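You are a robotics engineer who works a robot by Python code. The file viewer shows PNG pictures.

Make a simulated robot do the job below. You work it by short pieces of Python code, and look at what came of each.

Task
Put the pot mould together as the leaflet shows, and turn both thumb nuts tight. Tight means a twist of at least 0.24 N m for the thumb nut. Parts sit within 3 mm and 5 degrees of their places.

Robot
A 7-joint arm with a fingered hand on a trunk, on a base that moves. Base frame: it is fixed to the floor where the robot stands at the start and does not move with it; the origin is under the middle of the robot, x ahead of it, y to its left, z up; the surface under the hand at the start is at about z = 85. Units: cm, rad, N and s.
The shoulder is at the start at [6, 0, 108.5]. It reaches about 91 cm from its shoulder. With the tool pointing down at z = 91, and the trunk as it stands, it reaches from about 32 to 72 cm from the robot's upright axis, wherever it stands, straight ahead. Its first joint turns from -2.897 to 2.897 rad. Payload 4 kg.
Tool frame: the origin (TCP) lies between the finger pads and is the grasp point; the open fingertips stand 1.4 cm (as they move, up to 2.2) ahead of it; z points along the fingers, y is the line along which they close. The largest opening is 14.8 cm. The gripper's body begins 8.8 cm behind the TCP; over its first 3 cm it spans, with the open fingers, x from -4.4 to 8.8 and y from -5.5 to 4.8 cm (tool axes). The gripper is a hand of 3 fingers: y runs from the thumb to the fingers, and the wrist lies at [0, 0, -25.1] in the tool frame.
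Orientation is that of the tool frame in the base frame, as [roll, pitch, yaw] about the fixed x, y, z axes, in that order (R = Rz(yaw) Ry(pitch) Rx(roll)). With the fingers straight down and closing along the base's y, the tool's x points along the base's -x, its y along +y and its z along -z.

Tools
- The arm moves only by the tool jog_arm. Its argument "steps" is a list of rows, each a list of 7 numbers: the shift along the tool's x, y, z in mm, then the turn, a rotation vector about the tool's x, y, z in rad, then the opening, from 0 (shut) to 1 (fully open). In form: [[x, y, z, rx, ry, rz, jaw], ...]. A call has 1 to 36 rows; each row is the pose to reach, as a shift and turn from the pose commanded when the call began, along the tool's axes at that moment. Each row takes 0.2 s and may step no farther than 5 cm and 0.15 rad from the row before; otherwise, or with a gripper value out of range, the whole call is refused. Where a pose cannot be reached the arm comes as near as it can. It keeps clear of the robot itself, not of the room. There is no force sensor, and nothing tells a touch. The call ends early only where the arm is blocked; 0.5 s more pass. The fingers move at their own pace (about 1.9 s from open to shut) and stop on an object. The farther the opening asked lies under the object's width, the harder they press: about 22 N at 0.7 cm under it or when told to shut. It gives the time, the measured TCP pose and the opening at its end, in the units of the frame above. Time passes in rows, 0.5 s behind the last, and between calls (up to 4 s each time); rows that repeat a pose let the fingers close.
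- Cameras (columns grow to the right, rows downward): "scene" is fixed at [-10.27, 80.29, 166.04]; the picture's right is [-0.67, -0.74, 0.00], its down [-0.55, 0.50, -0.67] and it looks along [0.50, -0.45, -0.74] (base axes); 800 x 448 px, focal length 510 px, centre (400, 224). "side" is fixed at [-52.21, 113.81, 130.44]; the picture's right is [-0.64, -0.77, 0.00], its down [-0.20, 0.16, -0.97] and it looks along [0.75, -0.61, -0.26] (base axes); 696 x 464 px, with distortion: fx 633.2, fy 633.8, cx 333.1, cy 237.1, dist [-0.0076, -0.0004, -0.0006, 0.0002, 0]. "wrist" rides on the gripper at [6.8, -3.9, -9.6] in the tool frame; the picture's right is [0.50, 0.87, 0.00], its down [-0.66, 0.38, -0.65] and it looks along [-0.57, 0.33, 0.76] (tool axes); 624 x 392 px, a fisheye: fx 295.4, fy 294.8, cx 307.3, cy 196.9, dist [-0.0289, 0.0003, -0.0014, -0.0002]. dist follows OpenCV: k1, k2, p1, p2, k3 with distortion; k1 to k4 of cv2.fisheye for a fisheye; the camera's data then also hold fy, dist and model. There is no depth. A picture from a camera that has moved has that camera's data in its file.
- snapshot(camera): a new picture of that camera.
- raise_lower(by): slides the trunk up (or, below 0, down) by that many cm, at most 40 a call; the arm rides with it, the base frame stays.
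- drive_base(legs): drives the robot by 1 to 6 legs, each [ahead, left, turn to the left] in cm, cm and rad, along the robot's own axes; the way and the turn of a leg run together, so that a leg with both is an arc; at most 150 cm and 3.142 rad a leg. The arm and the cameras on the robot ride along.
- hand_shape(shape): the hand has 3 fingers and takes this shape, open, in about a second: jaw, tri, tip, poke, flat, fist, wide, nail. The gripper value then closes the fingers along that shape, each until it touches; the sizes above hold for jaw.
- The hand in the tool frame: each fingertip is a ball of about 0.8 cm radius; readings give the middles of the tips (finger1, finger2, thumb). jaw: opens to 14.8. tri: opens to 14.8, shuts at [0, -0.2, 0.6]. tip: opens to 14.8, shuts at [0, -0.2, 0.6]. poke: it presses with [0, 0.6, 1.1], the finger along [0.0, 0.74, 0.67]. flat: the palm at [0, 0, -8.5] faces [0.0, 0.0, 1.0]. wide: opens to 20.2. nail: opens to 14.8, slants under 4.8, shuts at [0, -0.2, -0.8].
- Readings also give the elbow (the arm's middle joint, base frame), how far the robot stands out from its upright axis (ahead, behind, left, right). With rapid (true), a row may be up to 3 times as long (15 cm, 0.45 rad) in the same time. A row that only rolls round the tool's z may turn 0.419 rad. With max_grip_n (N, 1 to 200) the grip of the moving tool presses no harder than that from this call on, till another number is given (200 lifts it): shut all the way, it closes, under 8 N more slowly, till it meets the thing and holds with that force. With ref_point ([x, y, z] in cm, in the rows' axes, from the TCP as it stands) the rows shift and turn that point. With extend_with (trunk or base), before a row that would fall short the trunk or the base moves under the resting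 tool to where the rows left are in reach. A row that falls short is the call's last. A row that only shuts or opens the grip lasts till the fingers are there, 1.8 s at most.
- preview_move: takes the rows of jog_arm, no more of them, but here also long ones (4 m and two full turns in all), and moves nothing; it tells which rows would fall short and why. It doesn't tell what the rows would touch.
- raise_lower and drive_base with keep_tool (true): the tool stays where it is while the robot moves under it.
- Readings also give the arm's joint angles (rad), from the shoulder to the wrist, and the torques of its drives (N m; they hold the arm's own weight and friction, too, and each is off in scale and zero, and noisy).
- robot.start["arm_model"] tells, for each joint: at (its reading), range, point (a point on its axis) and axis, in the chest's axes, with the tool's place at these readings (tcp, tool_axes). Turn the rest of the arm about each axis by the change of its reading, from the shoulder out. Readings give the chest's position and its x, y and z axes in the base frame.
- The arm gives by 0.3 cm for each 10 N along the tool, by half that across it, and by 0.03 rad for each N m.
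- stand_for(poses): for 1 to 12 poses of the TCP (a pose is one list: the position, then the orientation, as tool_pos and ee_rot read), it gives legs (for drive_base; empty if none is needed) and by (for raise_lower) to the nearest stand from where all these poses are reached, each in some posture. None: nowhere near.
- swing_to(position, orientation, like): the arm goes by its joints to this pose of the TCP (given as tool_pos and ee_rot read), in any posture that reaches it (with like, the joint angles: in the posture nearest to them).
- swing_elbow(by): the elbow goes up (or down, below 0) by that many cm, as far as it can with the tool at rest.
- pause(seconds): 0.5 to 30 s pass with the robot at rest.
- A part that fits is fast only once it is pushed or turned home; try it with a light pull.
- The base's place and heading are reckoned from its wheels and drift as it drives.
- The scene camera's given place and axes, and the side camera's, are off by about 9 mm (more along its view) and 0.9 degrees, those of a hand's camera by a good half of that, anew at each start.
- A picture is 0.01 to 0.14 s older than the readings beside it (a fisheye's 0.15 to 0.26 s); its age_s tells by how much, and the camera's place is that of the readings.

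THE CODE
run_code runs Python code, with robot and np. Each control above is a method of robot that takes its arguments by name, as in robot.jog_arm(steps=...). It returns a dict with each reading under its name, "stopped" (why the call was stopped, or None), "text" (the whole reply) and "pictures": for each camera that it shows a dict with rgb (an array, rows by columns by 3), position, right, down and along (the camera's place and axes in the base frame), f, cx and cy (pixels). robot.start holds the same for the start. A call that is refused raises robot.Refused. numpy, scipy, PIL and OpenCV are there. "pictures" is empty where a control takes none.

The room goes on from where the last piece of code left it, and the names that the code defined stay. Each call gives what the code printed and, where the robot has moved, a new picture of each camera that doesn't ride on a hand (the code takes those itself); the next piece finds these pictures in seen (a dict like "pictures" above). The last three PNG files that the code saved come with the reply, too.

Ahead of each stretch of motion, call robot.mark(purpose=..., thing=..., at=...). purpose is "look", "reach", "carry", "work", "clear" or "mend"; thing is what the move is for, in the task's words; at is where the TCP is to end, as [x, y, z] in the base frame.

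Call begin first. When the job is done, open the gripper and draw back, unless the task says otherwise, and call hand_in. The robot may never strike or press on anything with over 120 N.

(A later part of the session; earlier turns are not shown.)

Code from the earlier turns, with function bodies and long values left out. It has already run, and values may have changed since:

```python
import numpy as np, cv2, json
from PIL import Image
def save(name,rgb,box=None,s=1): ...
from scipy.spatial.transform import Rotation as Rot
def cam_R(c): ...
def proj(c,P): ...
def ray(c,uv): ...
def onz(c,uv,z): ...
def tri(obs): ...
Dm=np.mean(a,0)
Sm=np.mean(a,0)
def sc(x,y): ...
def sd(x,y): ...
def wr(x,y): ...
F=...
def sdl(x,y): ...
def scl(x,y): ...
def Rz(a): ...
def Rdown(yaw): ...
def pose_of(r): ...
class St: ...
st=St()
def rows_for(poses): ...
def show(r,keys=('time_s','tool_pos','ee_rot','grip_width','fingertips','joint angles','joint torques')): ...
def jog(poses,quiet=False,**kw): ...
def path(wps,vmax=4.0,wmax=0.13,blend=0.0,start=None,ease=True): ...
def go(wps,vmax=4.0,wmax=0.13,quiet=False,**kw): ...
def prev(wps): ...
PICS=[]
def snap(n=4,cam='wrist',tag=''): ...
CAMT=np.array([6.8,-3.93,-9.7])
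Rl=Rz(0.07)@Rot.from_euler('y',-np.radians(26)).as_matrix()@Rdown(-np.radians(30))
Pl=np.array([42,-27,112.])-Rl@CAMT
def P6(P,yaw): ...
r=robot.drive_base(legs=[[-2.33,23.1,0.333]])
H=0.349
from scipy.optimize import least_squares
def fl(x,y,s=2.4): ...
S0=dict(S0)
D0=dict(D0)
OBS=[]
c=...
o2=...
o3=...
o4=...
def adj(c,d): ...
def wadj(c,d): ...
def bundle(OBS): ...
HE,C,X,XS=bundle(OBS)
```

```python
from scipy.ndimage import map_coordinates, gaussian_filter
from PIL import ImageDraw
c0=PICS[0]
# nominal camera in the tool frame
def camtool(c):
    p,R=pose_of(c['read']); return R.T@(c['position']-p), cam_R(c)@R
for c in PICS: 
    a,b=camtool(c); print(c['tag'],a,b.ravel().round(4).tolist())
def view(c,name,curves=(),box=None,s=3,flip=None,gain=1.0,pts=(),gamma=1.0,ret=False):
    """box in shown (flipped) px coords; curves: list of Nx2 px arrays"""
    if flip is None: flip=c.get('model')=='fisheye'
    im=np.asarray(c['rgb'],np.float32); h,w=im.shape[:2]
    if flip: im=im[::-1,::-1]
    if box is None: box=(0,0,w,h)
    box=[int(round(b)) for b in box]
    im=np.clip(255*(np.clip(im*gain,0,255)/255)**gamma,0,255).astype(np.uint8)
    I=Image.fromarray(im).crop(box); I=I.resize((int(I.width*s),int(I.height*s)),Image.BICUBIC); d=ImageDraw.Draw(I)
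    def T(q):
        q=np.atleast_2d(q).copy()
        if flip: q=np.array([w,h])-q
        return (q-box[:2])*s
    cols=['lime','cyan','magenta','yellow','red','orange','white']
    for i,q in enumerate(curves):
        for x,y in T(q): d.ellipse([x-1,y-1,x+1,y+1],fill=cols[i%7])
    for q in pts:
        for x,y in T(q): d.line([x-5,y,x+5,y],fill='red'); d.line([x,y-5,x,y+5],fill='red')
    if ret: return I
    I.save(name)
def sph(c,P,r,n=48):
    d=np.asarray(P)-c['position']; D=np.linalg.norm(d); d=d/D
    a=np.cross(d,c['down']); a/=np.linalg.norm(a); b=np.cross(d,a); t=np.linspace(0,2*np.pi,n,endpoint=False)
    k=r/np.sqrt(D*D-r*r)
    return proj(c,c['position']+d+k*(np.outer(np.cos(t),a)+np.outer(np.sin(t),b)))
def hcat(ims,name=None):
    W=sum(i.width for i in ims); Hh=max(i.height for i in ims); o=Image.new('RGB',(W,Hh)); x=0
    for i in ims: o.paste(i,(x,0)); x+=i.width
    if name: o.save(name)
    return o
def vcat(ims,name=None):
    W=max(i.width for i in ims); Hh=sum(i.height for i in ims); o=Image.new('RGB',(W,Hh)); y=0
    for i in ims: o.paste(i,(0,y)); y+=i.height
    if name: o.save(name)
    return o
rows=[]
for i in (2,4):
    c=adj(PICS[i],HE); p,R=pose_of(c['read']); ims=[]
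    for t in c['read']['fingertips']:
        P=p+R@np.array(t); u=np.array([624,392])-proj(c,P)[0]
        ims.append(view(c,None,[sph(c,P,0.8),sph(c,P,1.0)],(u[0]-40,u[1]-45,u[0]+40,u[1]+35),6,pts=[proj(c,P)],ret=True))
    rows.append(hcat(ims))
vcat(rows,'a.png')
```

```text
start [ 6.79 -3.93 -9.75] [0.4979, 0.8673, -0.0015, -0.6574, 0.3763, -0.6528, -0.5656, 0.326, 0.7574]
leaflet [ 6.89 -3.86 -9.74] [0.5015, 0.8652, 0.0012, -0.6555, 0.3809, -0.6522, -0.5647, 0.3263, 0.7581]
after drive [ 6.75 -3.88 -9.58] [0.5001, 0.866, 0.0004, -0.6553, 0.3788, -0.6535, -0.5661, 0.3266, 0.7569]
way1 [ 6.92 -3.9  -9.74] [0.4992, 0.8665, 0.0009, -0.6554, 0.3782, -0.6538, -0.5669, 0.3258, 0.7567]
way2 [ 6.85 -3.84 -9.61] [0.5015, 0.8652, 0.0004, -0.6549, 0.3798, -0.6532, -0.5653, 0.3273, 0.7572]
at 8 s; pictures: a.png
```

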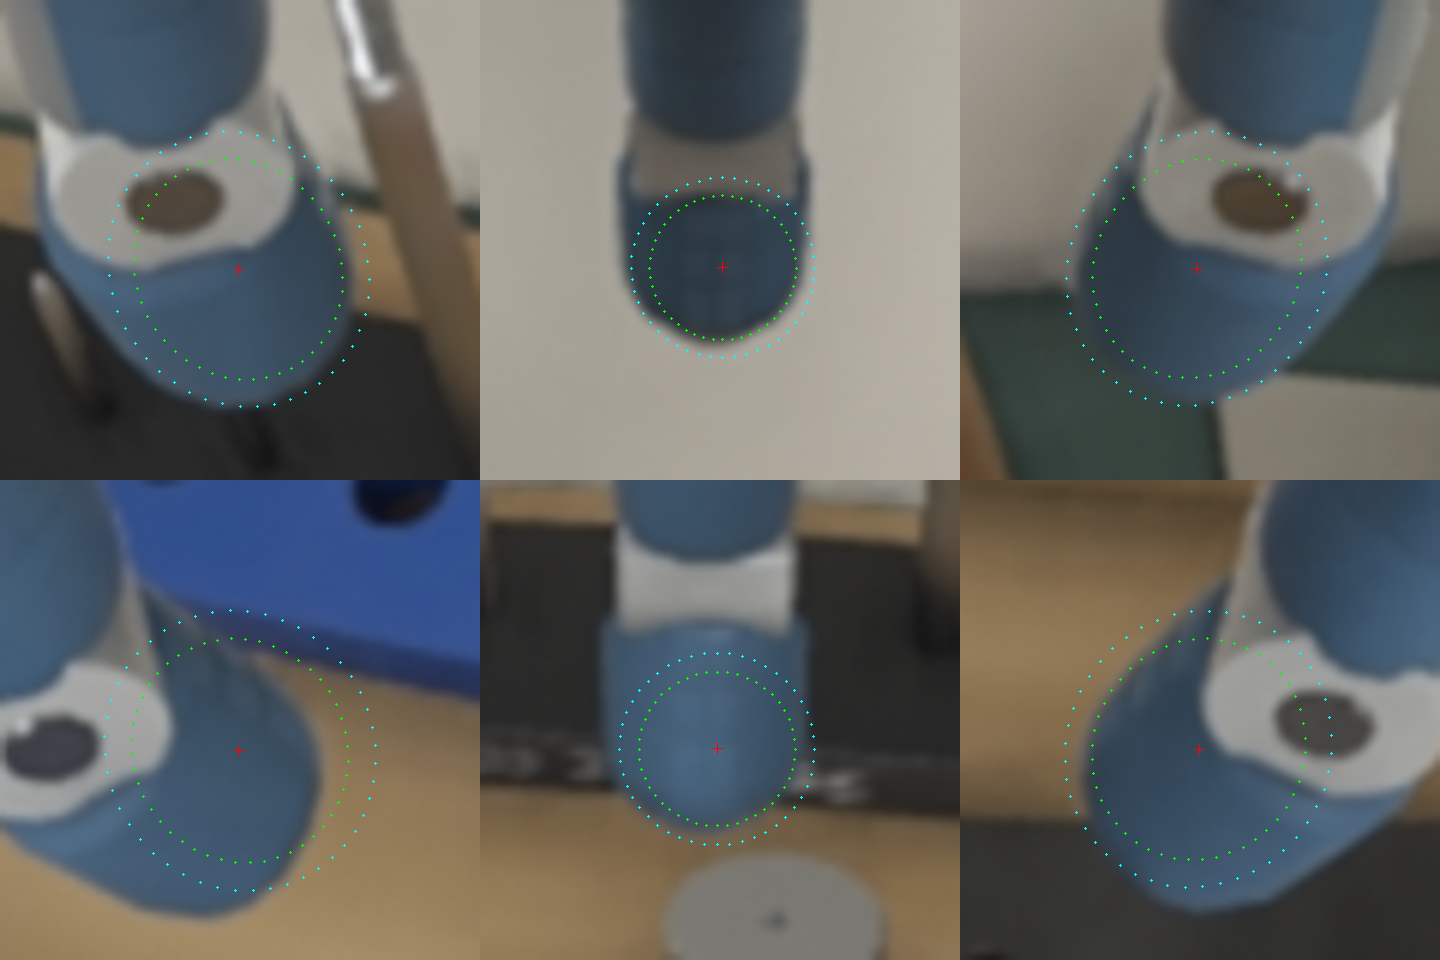

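```python
def circ(P,r,n=40,a0=0,a1=2*np.pi,ax=(0,0,1)):
    ax=np.asarray(ax,float); ax=ax/np.linalg.norm(ax)
    e1=np.array([1.,0,0])-ax*ax[0]; e1/=np.linalg.norm(e1); e2=np.cross(ax,e1)
    t=np.linspace(a0,a1,n,endpoint=abs(a1-a0-2*np.pi)>1e-6)
    return np.asarray(P,float)+r*(np.outer(np.cos(t),e1)+np.outer(np.sin(t),e2))
def near(c,P,r,n=16,half=1.2,ax=(0,0,1),far=False):
    d=c['position']-np.asarray(P); a=np.arctan2(d[1],d[0])+(np.pi if far else 0)
    return circ(P,r,n,a-half,a+half,ax)
def seg(A,B,n=12,m=0.08): return np.asarray(A,float)+np.outer(np.linspace(m,1-m,n),np.asarray(B,float)-A)
def sil(c,A,B,rA,rB=None,n=10,m=0.05):
    A=np.asarray(A,float);B=np.asarray(B,float); rB=rA if rB is None else rB
    ax=(B-A)/np.linalg.norm(B-A); d=c['position']-A; d=d-ax*(d@ax); D=np.linalg.norm(d); d/=D; e=np.cross(ax,d)
    k=np.clip(rA/D,-1,1); out=[]
    for s in(1,-1):
        nn=d*k+s*e*np.sqrt(1-k*k); out.append(seg(A+rA*nn,B+rB*nn,n,m))
    return out
def smooth(c):
    if '_s' not in c: c['_s']=np.stack([gaussian_filter(np.asarray(c['rgb'],np.float32)[...,k],0.5) for k in range(3)])
    return c['_s']
def edges(c,q,rng,thr=2.5):
    t=np.gradient(q,axis=0); t/=np.linalg.norm(t,axis=1,keepdims=True)+1e-9; nrm=np.stack([-t[:,1],t[:,0]],1)
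    s=np.arange(-rng-1,rng+1.01,0.25); S=smooth(c); prof=0
    for o in(-0.7,0,0.7):
        g=q[:,None,:]+nrm[:,None,:]*s[None,:,None]+o*t[:,None,:]-0.5
        prof=prof+np.stack([map_coordinates(S[k],[g[...,1],g[...,0]],order=1,mode='nearest') for k in range(3)])/3
    G=np.sqrt((((prof[...,4:]-prof[...,:-4]))**2).mean(0)); G=gaussian_filter(G,(0,1.0)); s=s[2:-2]
    lm=np.zeros_like(G,bool); lm[:,1:-1]=(G[:,1:-1]>=G[:,:-2])&(G[:,1:-1]>G[:,2:])
    sc_=np.where(lm,np.sqrt(G)*np.exp(-0.5*(s/(0.8*rng))**2),0); j=np.clip(sc_.argmax(1),1,len(s)-2); i=np.arange(len(q))
    a,b,cc=G[i,j-1],G[i,j],G[i,j+1]; off=s[j]+0.25*np.clip(0.5*(a-cc)/np.minimum(a-2*b+cc,-1e-6),-1,1)
    h,w=S.shape[1:]
    ok=(sc_.max(1)>0)&(b>thr)&(q[:,0]>3)&(q[:,0]<w-3)&(q[:,1]>3)&(q[:,1]<h-3)
    return q+nrm*off[:,None],nrm,ok
def efit(cs,fn,x0,sig,rngs=(4,2.5,1.5,1.5),thr=2.5,verbose=True,name=''):
    x0=np.array(x0,float); x=x0.copy(); sig=np.array(sig,float)
    for c in cs: smooth(c)
    for rng in rngs:
        E=[[edges(c,proj(c,cv),rng,thr) for cv in fn(x,c)] for c in cs]
        def res(x):
            out=[]
            for c,Ec in zip(cs,E):
                for cv,(e,nn,ok) in zip(fn(x,c),Ec): out.append((((proj(c,cv)-e)*nn).sum(1))[ok]/0.35)
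            return np.concatenate(out+[(x-x0)/sig])
        nd=len(res(x))-len(x)
        def rho(z):
            r=np.empty((3,len(z))); r[0]=np.log1p(z); r[1]=1/(1+z); r[2]=-1/(1+z)**2
            r[0,nd:]=z[nd:]; r[1,nd:]=1; r[2,nd:]=0; return r
        s=least_squares(res,x,loss=rho,f_scale=max(1.0,rng*0.6),x_scale=sig); x=s.x
    if verbose: print(name,np.round(x,3).tolist(),'n',nd,'med px %.2f'%(np.median(abs(s.fun[:nd]))*.35))
    return x
def over(c,fn,x,pad=14,size=420,gain=1.0,gamma=1.0,raw=False):
    cv=[proj(c,q) for q in fn(x,c)]; q=np.concatenate(cv); h,w=c['rgb'].shape[:2]
    if c.get('model')=='fisheye': q=np.array([w,h])-q
    lo=q.min(0)-pad; hi=q.max(0)+pad
    return view(c,None,[] if raw else cv,(*lo,*hi),size/max(hi-lo),ret=True,gain=gain,gamma=gamma)
def zoom(c,P,rad,size=400,gain=1.0,gamma=1.0,curves=(),pts=()):
    u=proj(c,P)[0]; h,w=c['rgb'].shape[:2]; k=c['f']*rad/np.linalg.norm(np.asarray(P)-c['position'])
    if c.get('model')=='fisheye': u=np.array([w,h])-u
    return view(c,None,[proj(c,q) for q in curves],(u[0]-k,u[1]-k,u[0]+k,u[1]+k),size/(2*k),ret=True,gain=gain,gamma=gamma,pts=[proj(c,q) for q in pts])
# sleeve: x,y,ztop,ro,ri,zbot
def f_slv(x,c): 
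    T=x[:3]; B=np.array([x[0],x[1],x[5]])
    return [circ(T,x[4],24),near(c,T,x[3],16,1.4,far=True),near(c,B,x[3],12,1.2)]+sil(c,B,T,x[3])
cs=[C[4],C['S'],C['D']]
xs=efit(cs,f_slv,[*X['slvA'],1.3,0.62,85.6],[.3,.3,.3,.2,.2,.5],name='slvA')
def f_pil(x,c):
    B=np.array([x[0],x[1],87.06]); Sh=np.array([x[0],x[1],x[2]]); T=np.array([x[0],x[1],x[3]])
    return sil(c,B+[0,0,3.5],Sh-[0,0,.3],x[4],n=16)+sil(c,Sh+[0,0,.4],T-[0,0,.4],x[5],n=5)+[near(c,T,x[5]*.7,5,.7,far=True)]
cs2=[C[2],C[3],C[4],C['S'],C['D']]
xr=efit(cs2,f_pil,[55.35,31.28,97.7,99.7,.6,.42],[.2,.2,.01,.3,.2,.2],name='pilR')
xl=efit(cs2,f_pil,[49.75,47.5,97.7,99.7,.6,.42],[.2,.2,.01,.3,.2,.2],name='pilL')
vcat([hcat([over(c,f_slv,xs) for c in cs]),hcat([over(c,f_pil,xr,size=600) for c in cs2])],'a.png')
vcat([hcat([zoom(c,(55.35,31.28,98.5),2.2,300) for c in cs2]),hcat([zoom(c,(53.37,37.22,89.5),2.5,300,gamma=.6) for c in cs2]),hcat([zoom(c,X['core1']-[0,0,1],2.8,300) for c in [C[0],C[3],C[4],C['S'],C['D']]]),hcat([zoom(c,X['bush']-[0,0,1],2.5,300) for c in [C[2],C[3],C[4],C['S'],C['D']]])],'b.png')
```

```text
slvA [26.442, 26.758, 89.601, 1.391, 0.641, 85.624] n 205 med px 0.21
pilR [55.381, 31.274, 97.7, 99.726, 0.586, 0.457] n 232 med px 0.20
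pilL [49.815, 47.461, 97.7, 99.235, 0.581, 0.432] n 226 med px 0.17
at 8 s; pictures: a.png, b.png
```

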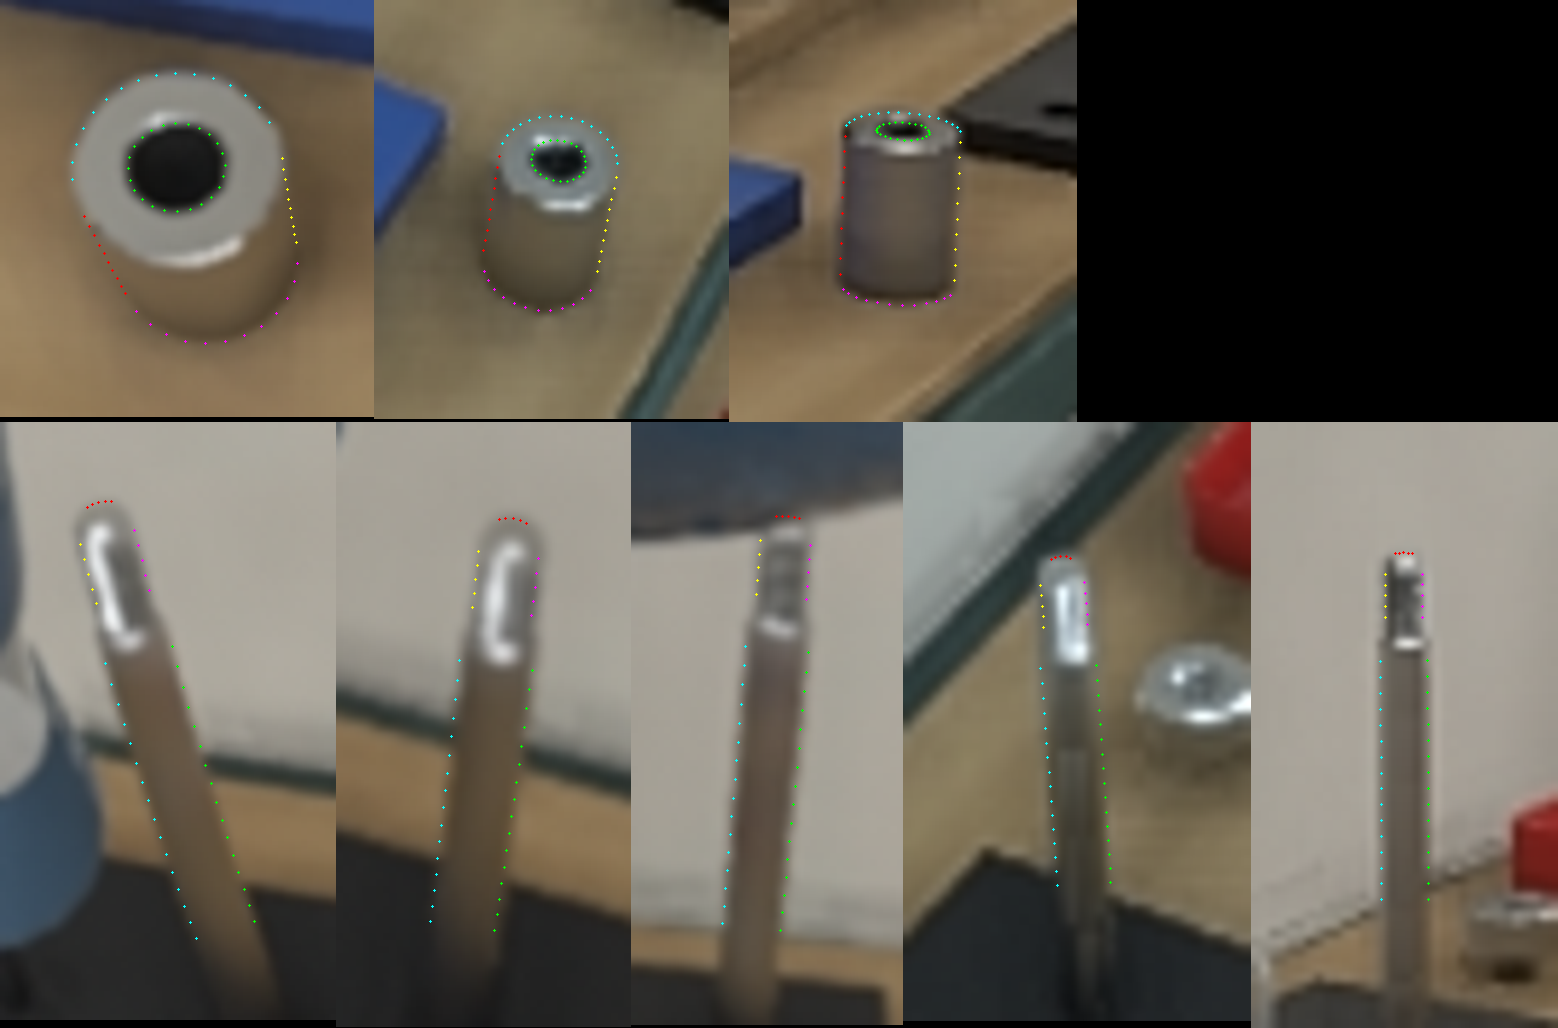

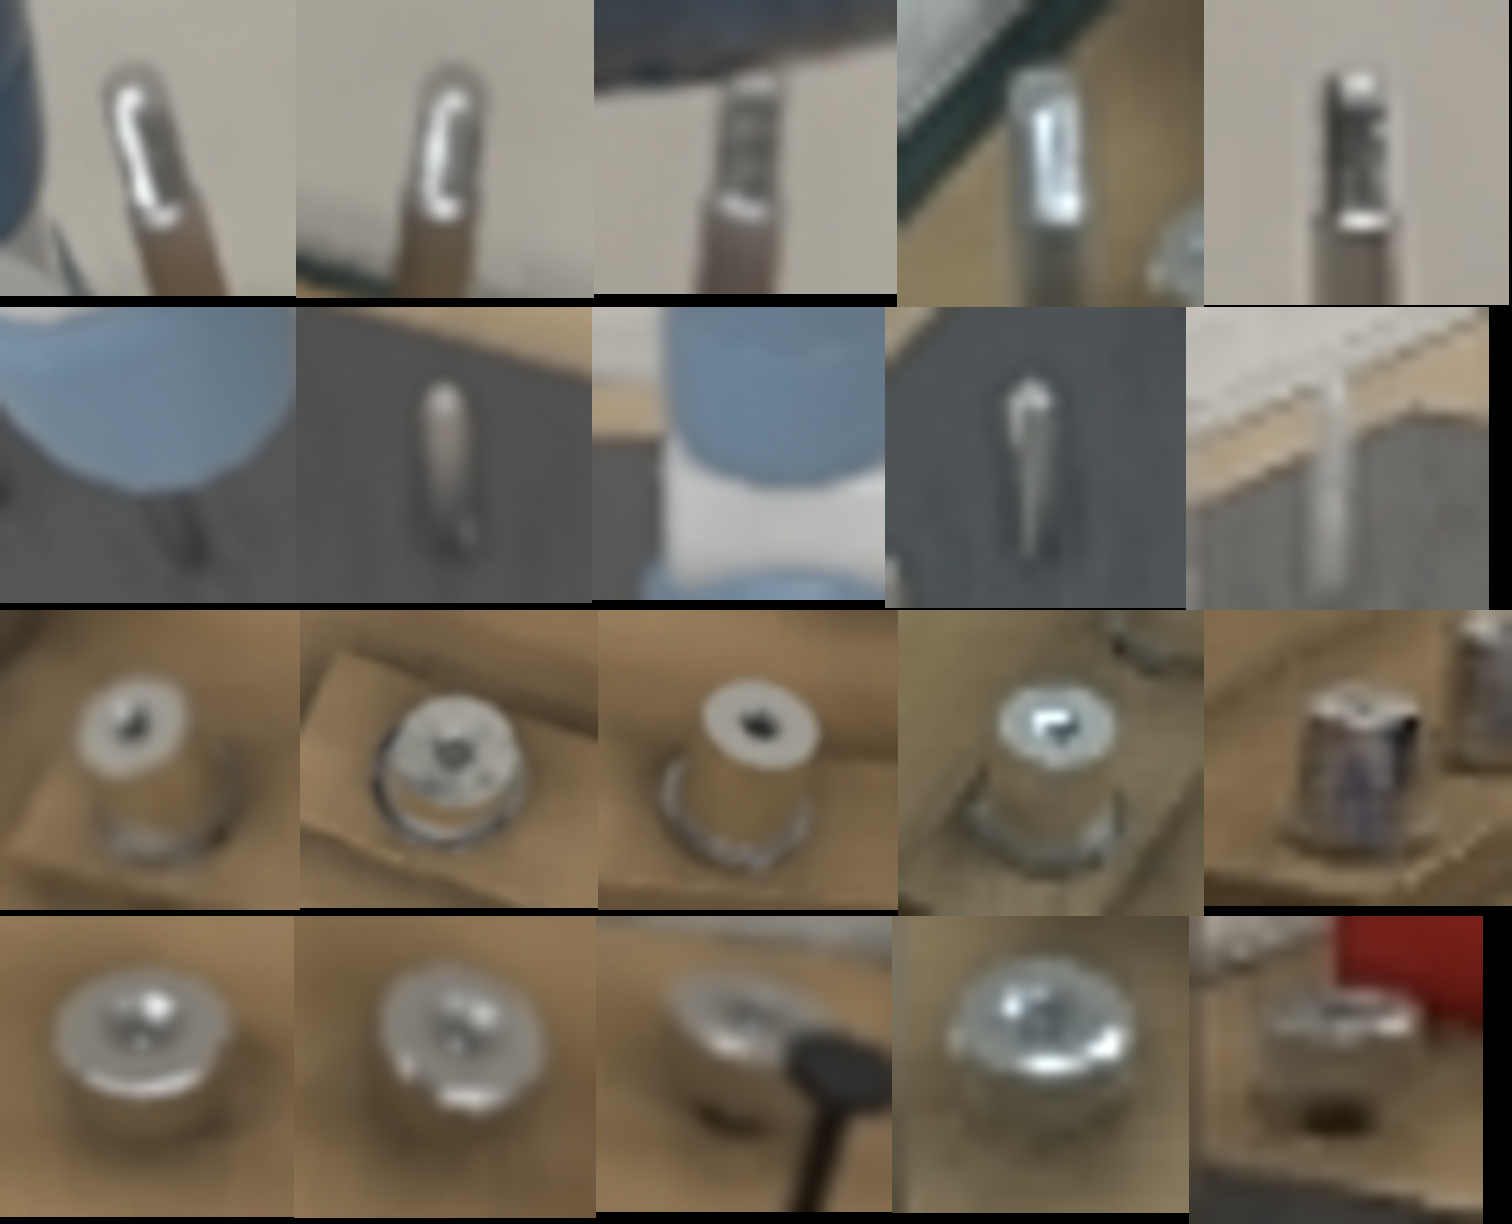

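```python
def J(w): return w/14.8
Y1=-0.09
robot.mark(purpose='reach',thing='first spacer sleeve',at=[26.44,26.76,89.45])
go([((26.5,26.7,93.5),Rdown(Y1),J(6.5)),((26.44,26.76,89.45),Rdown(Y1),J(5.0))],vmax=2.2)
c=snap(8,tag='slvA pre')
cc=adj(c,HE)
xs2=efit([cc],f_slv,xs,[.3,.3,.3,.01,.01,.3],name='slvA',rngs=(8,4,2,1.5))
view(cc,'a.png',[proj(cc,q) for q in f_slv(xs2,cc)],s=2.4)
print(c['position'],st.p+st.R@CAMT)
```

```text
{'time_s': 10.0, 'tool_pos': [26.52, 26.4, 89.47], 'ee_rot': [-3.14, -0.002, 3.049], 'grip_width': 5.09, 'fingertips': [[2.57, 1.51, 0.47], [-2.6, 1.46, 0.49], [-0.04, -3.43, 0.48]], 'joint angles': [-0.415, 0.194, -0.717, 2.501, 0.257, 0.511, -1.648], 'joint torques': [-0.18, -6.23, -1.09, -3.46, -0.05, -0.05, 0.1]} 
slvA [26.356, 26.682, 89.768, 1.395, 0.644, 85.903] n 66 med px 0.14
[19.2  23.27 99.05] [19.31 23.46 99.15]
at 10 s; pictures: scene, side, a.png
```

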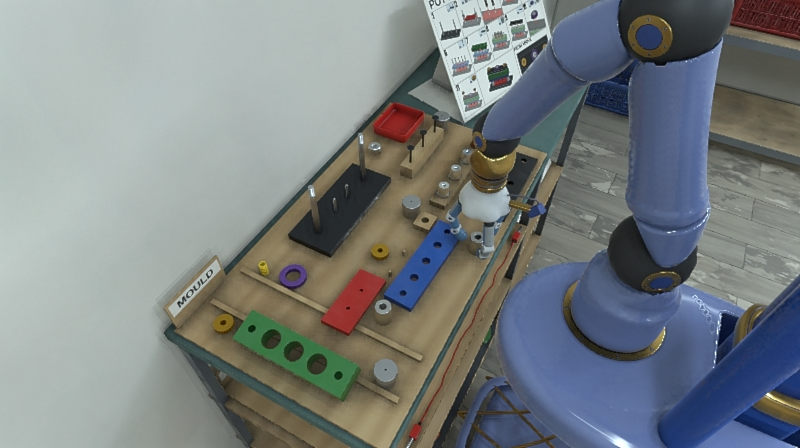

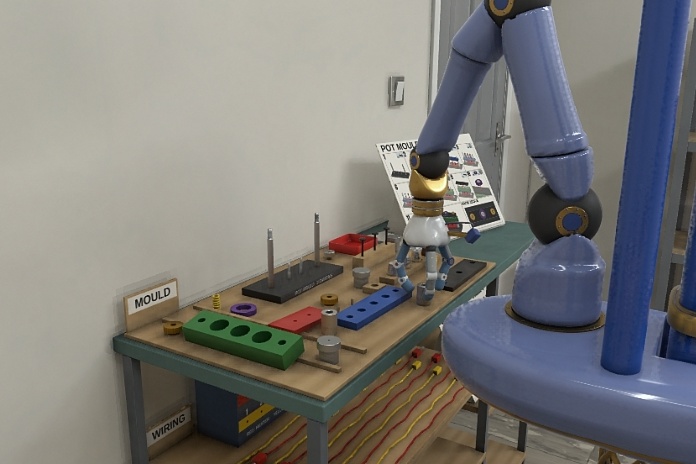

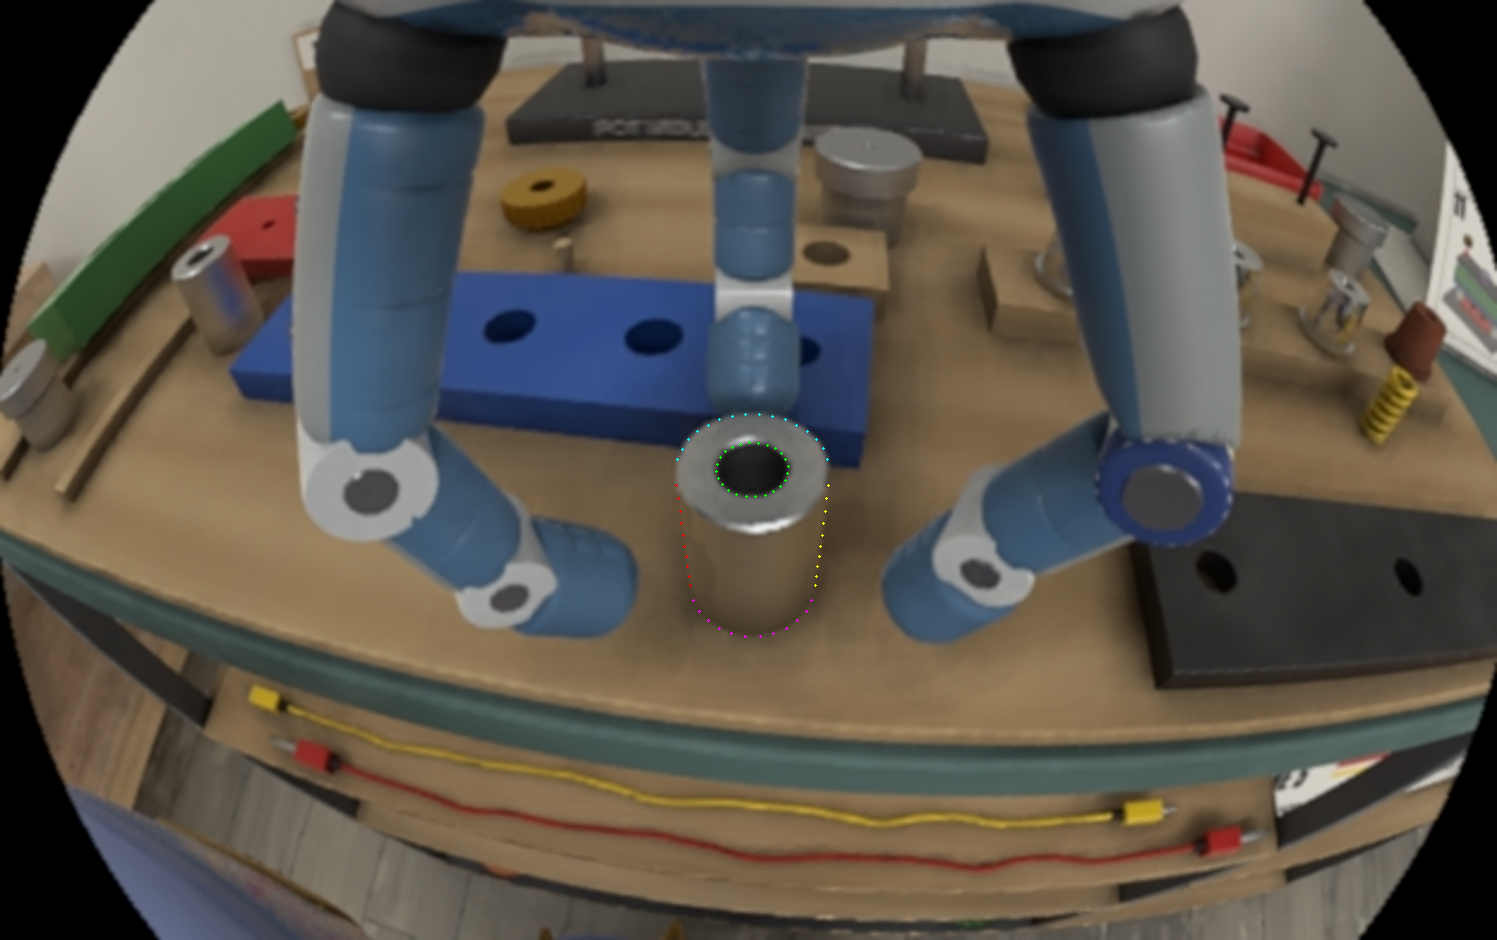

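```python
RAD=dict(blue_h1=.66,blue_h5=.66,blue_h2=.78,blue_h3=.78,blue_h4=.78,top_h1=.66,top_h3=.66,top_h2=.72,nutA=.48,nutB=.48,insA=1.85,insB=1.85,insC=1.85,wood_h=.74,slvA=.64,slvB=.64,core1=1.0,core2=1.0,core3=1.0,ej1=.75,ej2=.75,ej3=.75,grn_h1=.66,grn_h5=.66,red_h1=.36,red_h2=.36)
def cfit(c,P,r,rngs=(3,1.8,1.3),ax=(0,0,1),tol=0.16):
    u=proj(c,P)[0]; h,w=c['rgb'].shape[:2]
    if not(8<u[0]<w-8 and 6<u[1]<h-6): return None
    if c.get('model')=='fisheye' and np.hypot(u[0]-312,u[1]-196)>302: return None
    d=np.asarray(P)-c['position']
    if -d[2]/np.linalg.norm(d)<0.3: return None
    fn=lambda x,c:[circ([x[0],x[1],P[2]],x[2],24,ax=ax)]
    try: x=efit([c],fn,[P[0],P[1],r],[.3,.3,.04],rngs=rngs,verbose=False)
    except Exception as e: return None
    q=proj(c,fn(x,c)[0]); e,nn,ok=edges(c,q,1.5,4); dd=abs(((q-e)*nn).sum(1))
    good=(ok&(dd<0.6)).mean()
    if good<0.8 or abs(x[2]/r-1)>tol: return None
    return np.array([x[0],x[1],P[2]]),x[2],good
C[5]=cc
AUTO=[]
for i in ('S','D',0,2,3,4,5):
    out=[]
    for k,r in RAD.items():
        f=cfit(C[i],X[k],r)
        if f is not None:
            AUTO.append((i,k,proj(C[i],f[0])[0])); out.append('%s r%.2f'%(k,f[1]))
    print(i,', '.join(out))
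```

```text
S blue_h1 r0.59, blue_h5 r0.59, blue_h2 r0.78, blue_h3 r0.77, blue_h4 r0.76, nutA r0.47, nutB r0.49, insA r1.87, insB r1.87, insC r1.92, wood_h r0.73, slvA r0.58, slvB r0.60, core1 r1.04, core2 r1.03, core3 r1.00, ej1 r0.77, ej2 r0.79, ej3 r0.75, grn_h1 r0.64, grn_h5 r0.65
D blue_h1 r0.64, blue_h5 r0.64, blue_h2 r0.77, blue_h3 r0.75, blue_h4 r0.80, top_h1 r0.63, top_h2 r0.71, nutA r0.50, nutB r0.48, insA r1.87, insB r1.90, wood_h r0.76, slvA r0.63, slvB r0.62, red_h1 r0.37, red_h2 r0.37
0 blue_h1 r0.56, blue_h2 r0.71, top_h1 r0.61, top_h3 r0.62, insA r1.88, insC r1.92, wood_h r0.72, slvB r0.56, core1 r1.05, core2 r1.05, core3 r1.06, ej2 r0.78, grn_h5 r0.63, red_h1 r0.37
2 
3 blue_h5 r0.60, blue_h3 r0.79, blue_h4 r0.79, nutA r0.47, insA r1.87, insB r1.87, insC r1.92, wood_h r0.76, slvB r0.58, core1 r1.06, core2 r1.06, core3 r1.06, ej1 r0.79
4 blue_h5 r0.61, blue_h2 r0.79, blue_h3 r0.80, blue_h4 r0.80, top_h1 r0.65, top_h3 r0.58, top_h2 r0.70, nutA r0.46, insA r1.92, insB r1.88, wood_h r0.77, slvA r0.65, core1 r1.06, core2 r1.06, grn_h5 r0.57
5 blue_h3 r0.81, blue_h4 r0.82, top_h1 r0.63, top_h2 r0.69, nutA r0.48, wood_h r0.77, slvA r0.65, slvB r0.62, core3 r1.05, red_h1 r0.39
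at 10 s; pictures: none, as the robot has not moved
```

```python
RAD.update(blue_h1=.62,blue_h5=.62,top_h1=.63,top_h3=.63,top_h2=.7,insA=1.89,insB=1.89,insC=1.89,wood_h=.76,core1=1.05,core2=1.05,core3=1.05,ej1=.78,ej2=.78,ej3=.78,blue_h2=.79,blue_h3=.79,blue_h4=.79,red_h1=.37,red_h2=.37)
o5=dict(base_c2=(509,121),base_c3=(986,142),base_c1=(562,64),insA=(870,146),insB=(19,371),red_h2=(268,224),sprA=(1405,381),ej2=(1234,102),ej3=(1324,138))
for k,v in o5.items(): OBS.append((5,k,fl(*v)))
def bundle(OBS,AUTO,extra=None,verbose=True):
    ak={(i,k) for i,k,_ in AUTO}
    O=[(i,k,np.array(uv),0.55) for i,k,uv in OBS if (i,k) not in ak and not k.endswith('_bot') and (i,k)!=(0,'base_c3')]+[(i,k,np.array(uv),0.17) for i,k,uv in AUTO]
    from collections import Counter
    cnt=Counter(k for _,k,_,_ in O); O=[o for o in O if cnt[o[1]]>1]
    names=sorted({o[1] for o in O}); wi=sorted({o[0] for o in O if not isinstance(o[0],str)})
    base={'S':S0,'D':D0,**{i:PICS[i] for i in wi}}
    X0=[tri([(base[i],uv) for i,kk,uv,_ in O if kk==k])[0] for k in names]
    n=18+6*len(wi)
    grp={i:([names.index(o[1]) for o in O if o[0]==i],np.array([o[2] for o in O if o[0]==i]),np.array([o[3] for o in O if o[0]==i])) for i in base}
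    def cams(x):
        C={'S':adj(S0,x[6:12]),'D':adj(D0,x[12:18])}
        for m,i in enumerate(wi): C[i]=wadj(adj(PICS[i],x[:6]),x[18+6*m:24+6*m])
        return C
    sig=np.concatenate([[.4]*3+[.007]*3,[.7,.7,1.2]+[.012]*3,[.7,.7,1.2]+[.012]*3]+[([1,1,.06,.001,.001,.02] if i<2 else [.05]*3+[.001]*3) for i in wi])
    def res(x):
        C=cams(x); X=x[n:].reshape(-1,3)
        ex=[] if extra is None else [extra(x[:6],dict(zip(names,X)))]
        return np.concatenate([((proj(C[i],X[grp[i][0]])-grp[i][1])/grp[i][2][:,None]).ravel() for i in base]+ex+[x[:n]/sig])
    s=least_squares(res,np.concatenate([np.zeros(n),np.ravel(X0)]),loss='soft_l1',f_scale=1.5,x_scale='jac')
    cov=np.linalg.inv(s.jac.T@s.jac); sd_=np.sqrt(np.diag(cov))
    C=cams(s.x); X=dict(zip(names,s.x[n:].reshape(-1,3)))
    for i,k,uv,w in O:
        e=proj(C[i],X[k])[0]-uv
        if np.linalg.norm(e)>4*w and verbose: print('resid',i,k,e)
    print('rms',np.sqrt(np.mean(s.fun[:-n]**2)))
    print('handeye',s.x[:3],s.x[3:6]*1000,'+-',sd_[:3],sd_[3:6]*1000)
    for m,i in enumerate(wi): print(i,PICS[i]['tag'],s.x[18+6*m:21+6*m],s.x[21+6*m:24+6*m]*1000)
    return s.x[:6],C,X,dict(zip(names,sd_[n:].reshape(-1,3)))
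HE,C,X,XS=bundle(OBS,AUTO)
for k in X: print(k,X[k],XS[k])
print(np.linalg.norm(X['blue_h1']-X['blue_h5']),np.linalg.norm(X['top_h1']-X['top_h3']),np.linalg.norm(X['grn_h1']-X['grn_h5']),np.linalg.norm(X['pilL_top']-X['pilR_top']))
```

```text
resid S red_h2 [ 0.37 10.81]
resid 5 base_c1 [-2.76 -0.44]
rms 1.1772174756974099
handeye [ 0.08  0.16 -0.67] [-0.81 -8.14 -5.02] +- [0.25 0.19 0.17] [2.71 2.51 2.07]
0 start [ 0.13  0.02 -0.01] [-0.55 -0.97 -0.73]
2 after drive [-0.01 -0.01  0.01] [ 0.91  0.22 -0.04]
3 way1 [-0.01 -0.03 -0.03] [0.25 0.57 0.09]
4 way2 [-0.01  0.01  0.07] [ 0.79 -1.32 -1.2 ]
5 slvA pre [ 0.02  0.02 -0.02] [-2.82  1.46  2.11]
base_c1 [53.35 52.13 87.45] [0.2  0.24 0.29]
base_c2 [44.16 48.86 87.38] [0.19 0.24 0.27]
base_c3 [51.97 26.47 87.33] [0.21 0.23 0.28]
base_c4 [61.1  29.49 87.37] [0.23 0.24 0.29]
blue_h1 [28.02 44.8  87.31] [0.18 0.23 0.25]
blue_h2 [29.15 40.95 87.31] [0.18 0.23 0.25]
blue_h3 [30.43 36.61 87.3 ] [0.18 0.23 0.25]
blue_h4 [31.7  32.28 87.3 ] [0.18 0.23 0.25]
blue_h5 [32.83 28.42 87.31] [0.18 0.23 0.25]
bush [61.99 22.47 87.95] [0.24 0.24 0.3 ]
core1 [40.71 21.42 89.9 ] [0.19 0.23 0.25]
core2 [42.67 15.73 89.91] [0.2  0.24 0.26]
core3 [44.61 10.03 89.93] [0.21 0.25 0.26]
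ej1 [51.52 20.88 93.02] [0.2  0.23 0.26]
ej2 [53.47 15.18 92.98] [0.21 0.24 0.26]
ej3 [55.42  9.47 93.04] [0.23 0.24 0.27]
grn_h1 [38.64 69.   89.55] [0.21 0.24 0.31]
grn_h2 [34.87 67.68 89.55] [0.24 0.25 0.3 ]
grn_h3 [30.57 66.24 89.53] [0.2  0.24 0.27]
grn_h4 [26.38 64.76 89.54] [0.19 0.24 0.26]
grn_h5 [22.52 63.5  89.49] [0.18 0.23 0.25]
insA [41.98 29.53 89.63] [0.19 0.23 0.26]
insB [18.2  57.54 89.62] [0.18 0.23 0.25]
insC [57.84  4.52 89.65] [0.23 0.25 0.28]
nutA [38.07 41.47 87.52] [0.18 0.23 0.26]
nutB [44.24 71.69 87.54] [0.2  0.25 0.29]
pilL_top [49.8  47.3  99.94] [0.19 0.23 0.25]
pilR_top [55.3  31.21 99.97] [0.2  0.23 0.25]
pinL_top [51.92 41.43 91.19] [0.2  0.23 0.27]
pinR_top [53.34 37.14 91.27] [0.21 0.24 0.28]
pot [46.56  4.3  89.83] [0.22 0.26 0.28]
red_h1 [32.04 54.13 87.63] [0.18 0.23 0.26]
red_h2 [31.06 51.79 88.54] [0.18 0.23 0.26]
ring [45.04 56.9  86.92] [0.2  0.24 0.28]
slvA [26.51 26.8  89.82] [0.18 0.24 0.24]
slvB [27.04 50.33 89.88] [0.17 0.23 0.25]
sprA [41.57  7.22 88.73] [0.21 0.25 0.26]
sprB [49.61 60.15 88.8 ] [0.2  0.25 0.29]
top_h1 [30.69 15.95 86.87] [0.19 0.25 0.25]
top_h2 [33.44  7.89 86.86] [0.2  0.26 0.26]
top_h3 [36.18 -0.16 86.93] [0.21 0.26 0.26]
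wood_h [37.93 29.49 87.29] [0.18 0.23 0.26]
17.070262327700004 17.025493812309662 17.03752782732292 17.00026592310239
at 10 s; pictures: none, as the robot has not moved
```

```python
OBS=[o for o in OBS if not(o[0]==5 and o[1] in('red_h2','base_c1'))]
st.p=st.p+np.array([0,-0.17,0])   # my estimate of the commanded pose was off after the drive
P=np.array([26.5,26.76,89.5])
r=jog([(P,st.R,J(5.0)),(P,st.R,0.0)],max_grip_n=15)
c=snap(8,tag='slvA grip')
def circum(t):
    t=np.array(t); A=2*(t[1:,:2]-t[0,:2]); b=(t[1:,:2]**2).sum(1)-(t[0,:2]**2).sum(); o=np.linalg.solve(A,b); return o,np.linalg.norm(t[0,:2]-o)
print(circum(r['fingertips']))
CT_R=np.array([[0.5,0.8660,0],[-0.6553,0.3784,-0.6537],[-0.5661,0.3268,0.7568]]); CT_p=np.array([6.8,-3.92,-9.65])
def tcam(c,he=None):
    o=dict(c); o['position']=CT_p.copy(); o['right'],o['down'],o['along']=CT_R
    return adj(o,HE if he is None else he)
def wpose(c,he=None):
    """tool pose implied by the picture's camera data"""
    R=cam_R(c).T@CT_R; U,_,Vt=np.linalg.svd(R); R=U@Vt
    return c['position']-R@CT_p,R
def f_slvT(x,c):
    ax=np.array([x[3],x[4],1.]); ax/=np.linalg.norm(ax); T=x[:3]; B=T+ax*4.0
    return [circ(T,.645,24,ax=ax),near(c,T,1.395,16,1.4,far=True,ax=ax),near(c,B,1.39,12,1.0,ax=ax)]+sil(c,B,T,1.4)
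ct=tcam(c)
xt=efit([ct],f_slvT,[0,0,-.3,0,0],[.3,.3,.3,.02,.02],rngs=(8,4,2,1.5),name='in tool')
view(ct,'a.png',[proj(ct,q) for q in f_slvT(xt,ct)]+[sph(ct,t,.8) for t in r['fingertips']],(212,100,412,290),6,pts=[proj(ct,[0,0,xt[2]])])
print(wpose(c)[0],st.p)
```

```text
{'time_s': 11.9, 'tool_pos': [26.51, 26.72, 89.6], 'ee_rot': [-3.14, -0.002, 3.049], 'grip_width': 2.44, 'fingertips': [[1.71, 0.91, 0.44], [-1.75, 1.04, 0.53], [-0.03, -1.9, 0.66]], 'joint angles': [-0.419, 0.19, -0.717, 2.498, 0.253, 0.515, -1.641], 'joint torques': [-0.11, -5.85, -0.93, -4.08, 0.01, 0.07, 0.08]} 
(array([-0.05,  0.06]), np.float64(1.9589937057045836))
in tool [-0.046, 0.187, -0.448, -0.014, 0.001] n 60 med px 0.14
[26.38 26.59 89.57] [26.5  26.76 89.5 ]
at 12 s; pictures: scene, side, a.png
```

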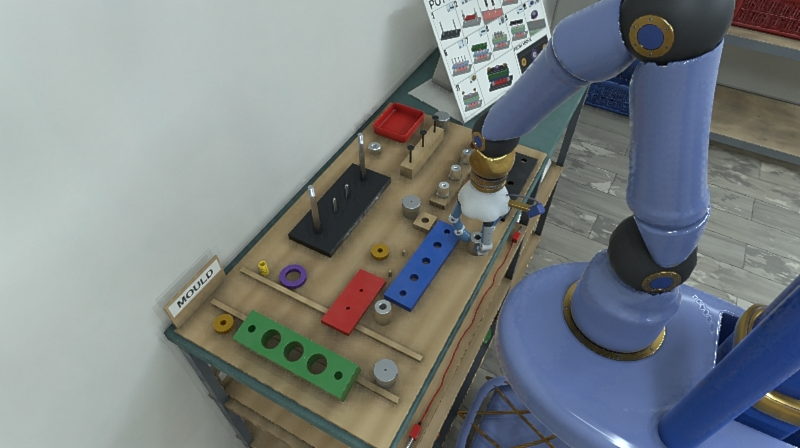

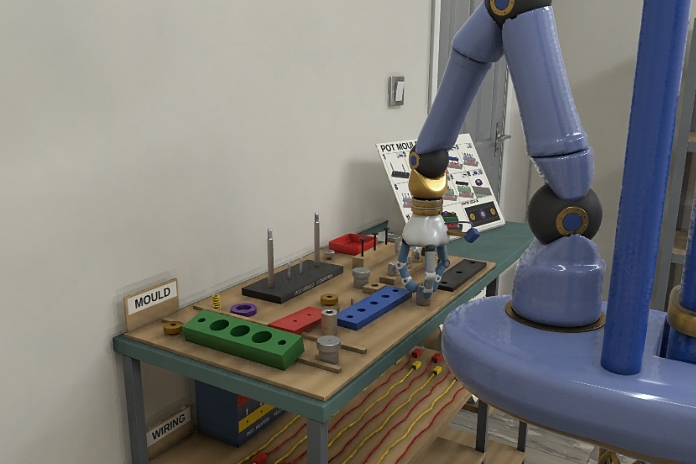

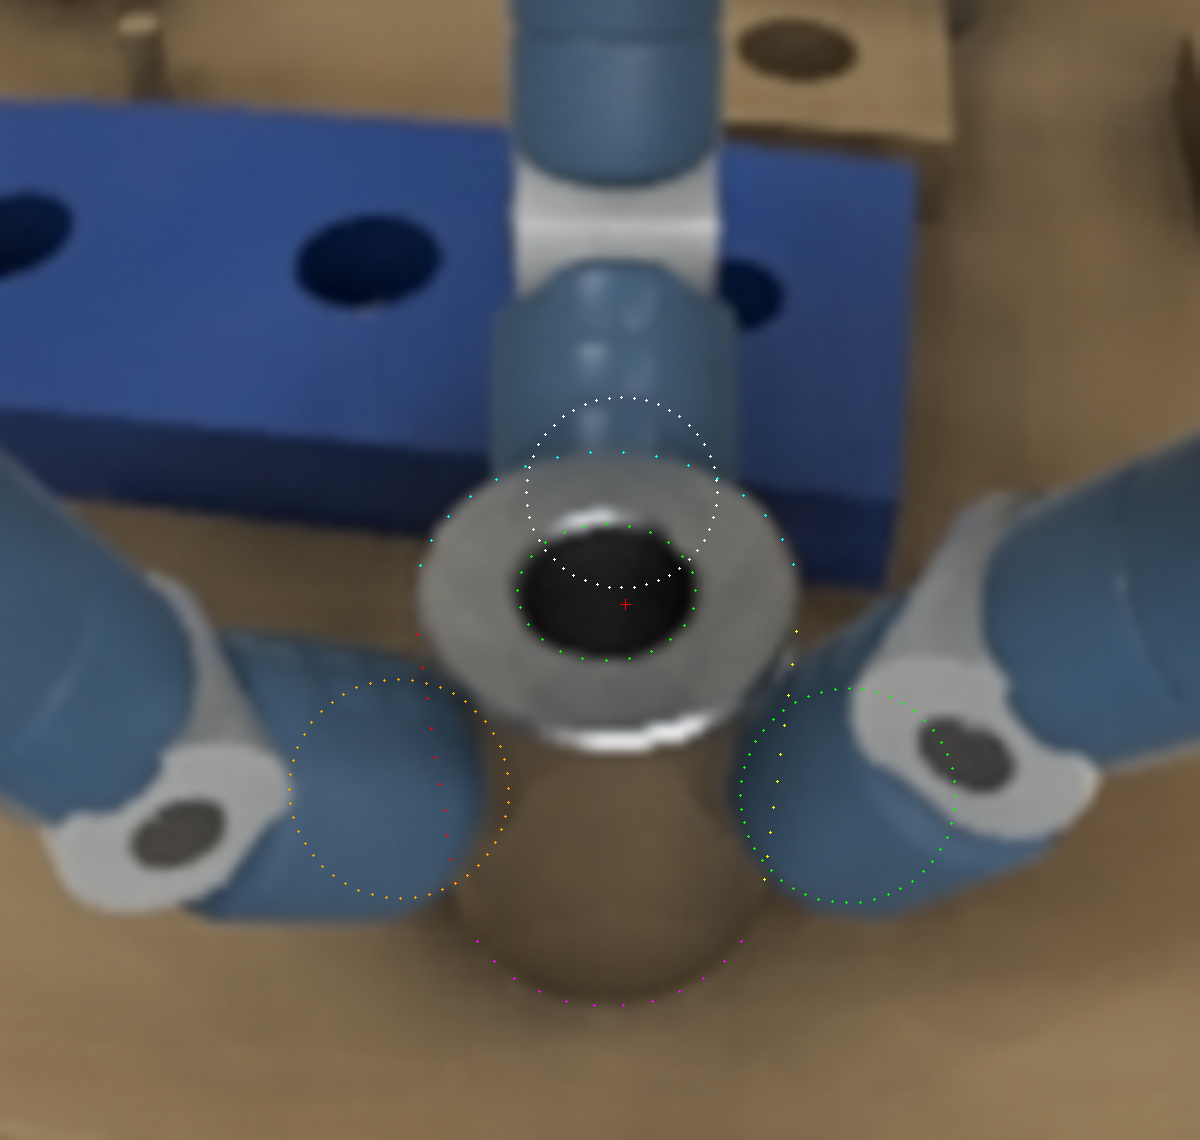

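```python
def tcp_for(target,R,off): return np.asarray(target,float)-R@np.asarray(off,float)
offB=np.array([xt[0]-0.02,xt[1],xt[2]+4.0])
R1=Rdown(Y1)
Pa=tcp_for([55.3,31.21,105.0],R1,offB)
robot.mark(purpose='carry',thing='first spacer sleeve',at=[55.3,31.2,92.0])
go([((26.7,26.8,93.5),R1,0),((33,27.8,101),R1,0),((47,30,108),R1,0),(Pa,R1,0)],vmax=3.5)
c=snap(8,tag='slvA over')
cc=adj(c,HE)
MA=np.arctan2(*(X['pilL_top']-X['pilR_top'])[[1,0]]); MC=(X['pilL_top']+X['pilR_top'])[:2]/2; ZB=87.33
print(MA-np.pi/2,MC)
def MP(m,u,v=0,z=0):
    """point of the mould: u to the left along it, v towards the wall, z over the base plate's top"""
    a=m[2]; return np.array([m[0]+u*np.cos(a)+v*np.sin(a),m[1]+u*np.sin(a)-v*np.cos(a),m[3]+z])
def f_mould(x,c):
    out=[]
    for u in(8.5,-8.5):
        out+=sil(c,MP(x,u,0,3),MP(x,u,0,10.2),.59,n=12)+sil(c,MP(x,u,0,11.0),MP(x,u,0,12.2),.47,n=4)
    L,Wd=x[4],x[5]
    k=[MP(x,L,Wd),MP(x,-L,Wd),MP(x,-L,-Wd),MP(x,L,-Wd)]
    out+=[seg(k[0],k[1],24),seg(k[1],k[2],12),seg(k[3],k[0],12),seg(k[2]-[0,0,x[6]],k[3]-[0,0,x[6]],24)]
    return out
m0=efit([C[3],C[4],C['S'],C['D']],f_mould,[*MC,MA,ZB,11.9,4.85,1.5],[.2,.2,.01,.2,.3,.3,.3],name='mould')
m1=efit([cc],f_mould,m0,[.3,.3,.01,.3,.01,.01,.01],name='mould now')
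ct=tcam(c); xt=efit([ct],f_slvT,xt,[.3,.3,.3,.02,.02],name='in tool')
view(cc,'a.png',[proj(cc,q) for q in f_mould(m1,cc)]+[proj(ct,q) for q in f_slvT(xt,ct)],s=2.4)
print(wpose(c)[0],st.p,MP(m0,-8.5),MP(m1,-8.5))
```

```text
{'time_s': 14.7, 'tool_pos': [55.25, 30.99, 108.4], 'ee_rot': [-3.141, -0.005, 3.051], 'grip_width': 2.44, 'fingertips': [[1.65, 0.88, 0.48], [-1.57, 0.92, 0.52], [0.02, -1.81, 0.55]], 'joint angles': [-0.089, 0.737, -0.66, 0.993, 0.422, 1.536, -1.58], 'joint torques': [-0.48, -17.21, -3.29, -6.48, 0.06, 0.06, 0.02]} 
0.32948267462717906 [52.55 39.26]
mould [52.584, 39.262, 1.9, 87.435, 11.974, 5.011, 1.469] n 526 med px 0.19
mould now [52.871, 39.157, 1.899, 87.366, 11.974, 5.007, 1.468] n 116 med px 0.19
in tool [-0.12, 0.194, -0.393, -0.015, 0.018] n 60 med px 0.18
[ 55.24  30.96 108.39] [ 55.22  31.03 108.55] [55.33 31.22 87.44] [55.61 31.11 87.37]
at 15 s; pictures: scene, side, a.png
```

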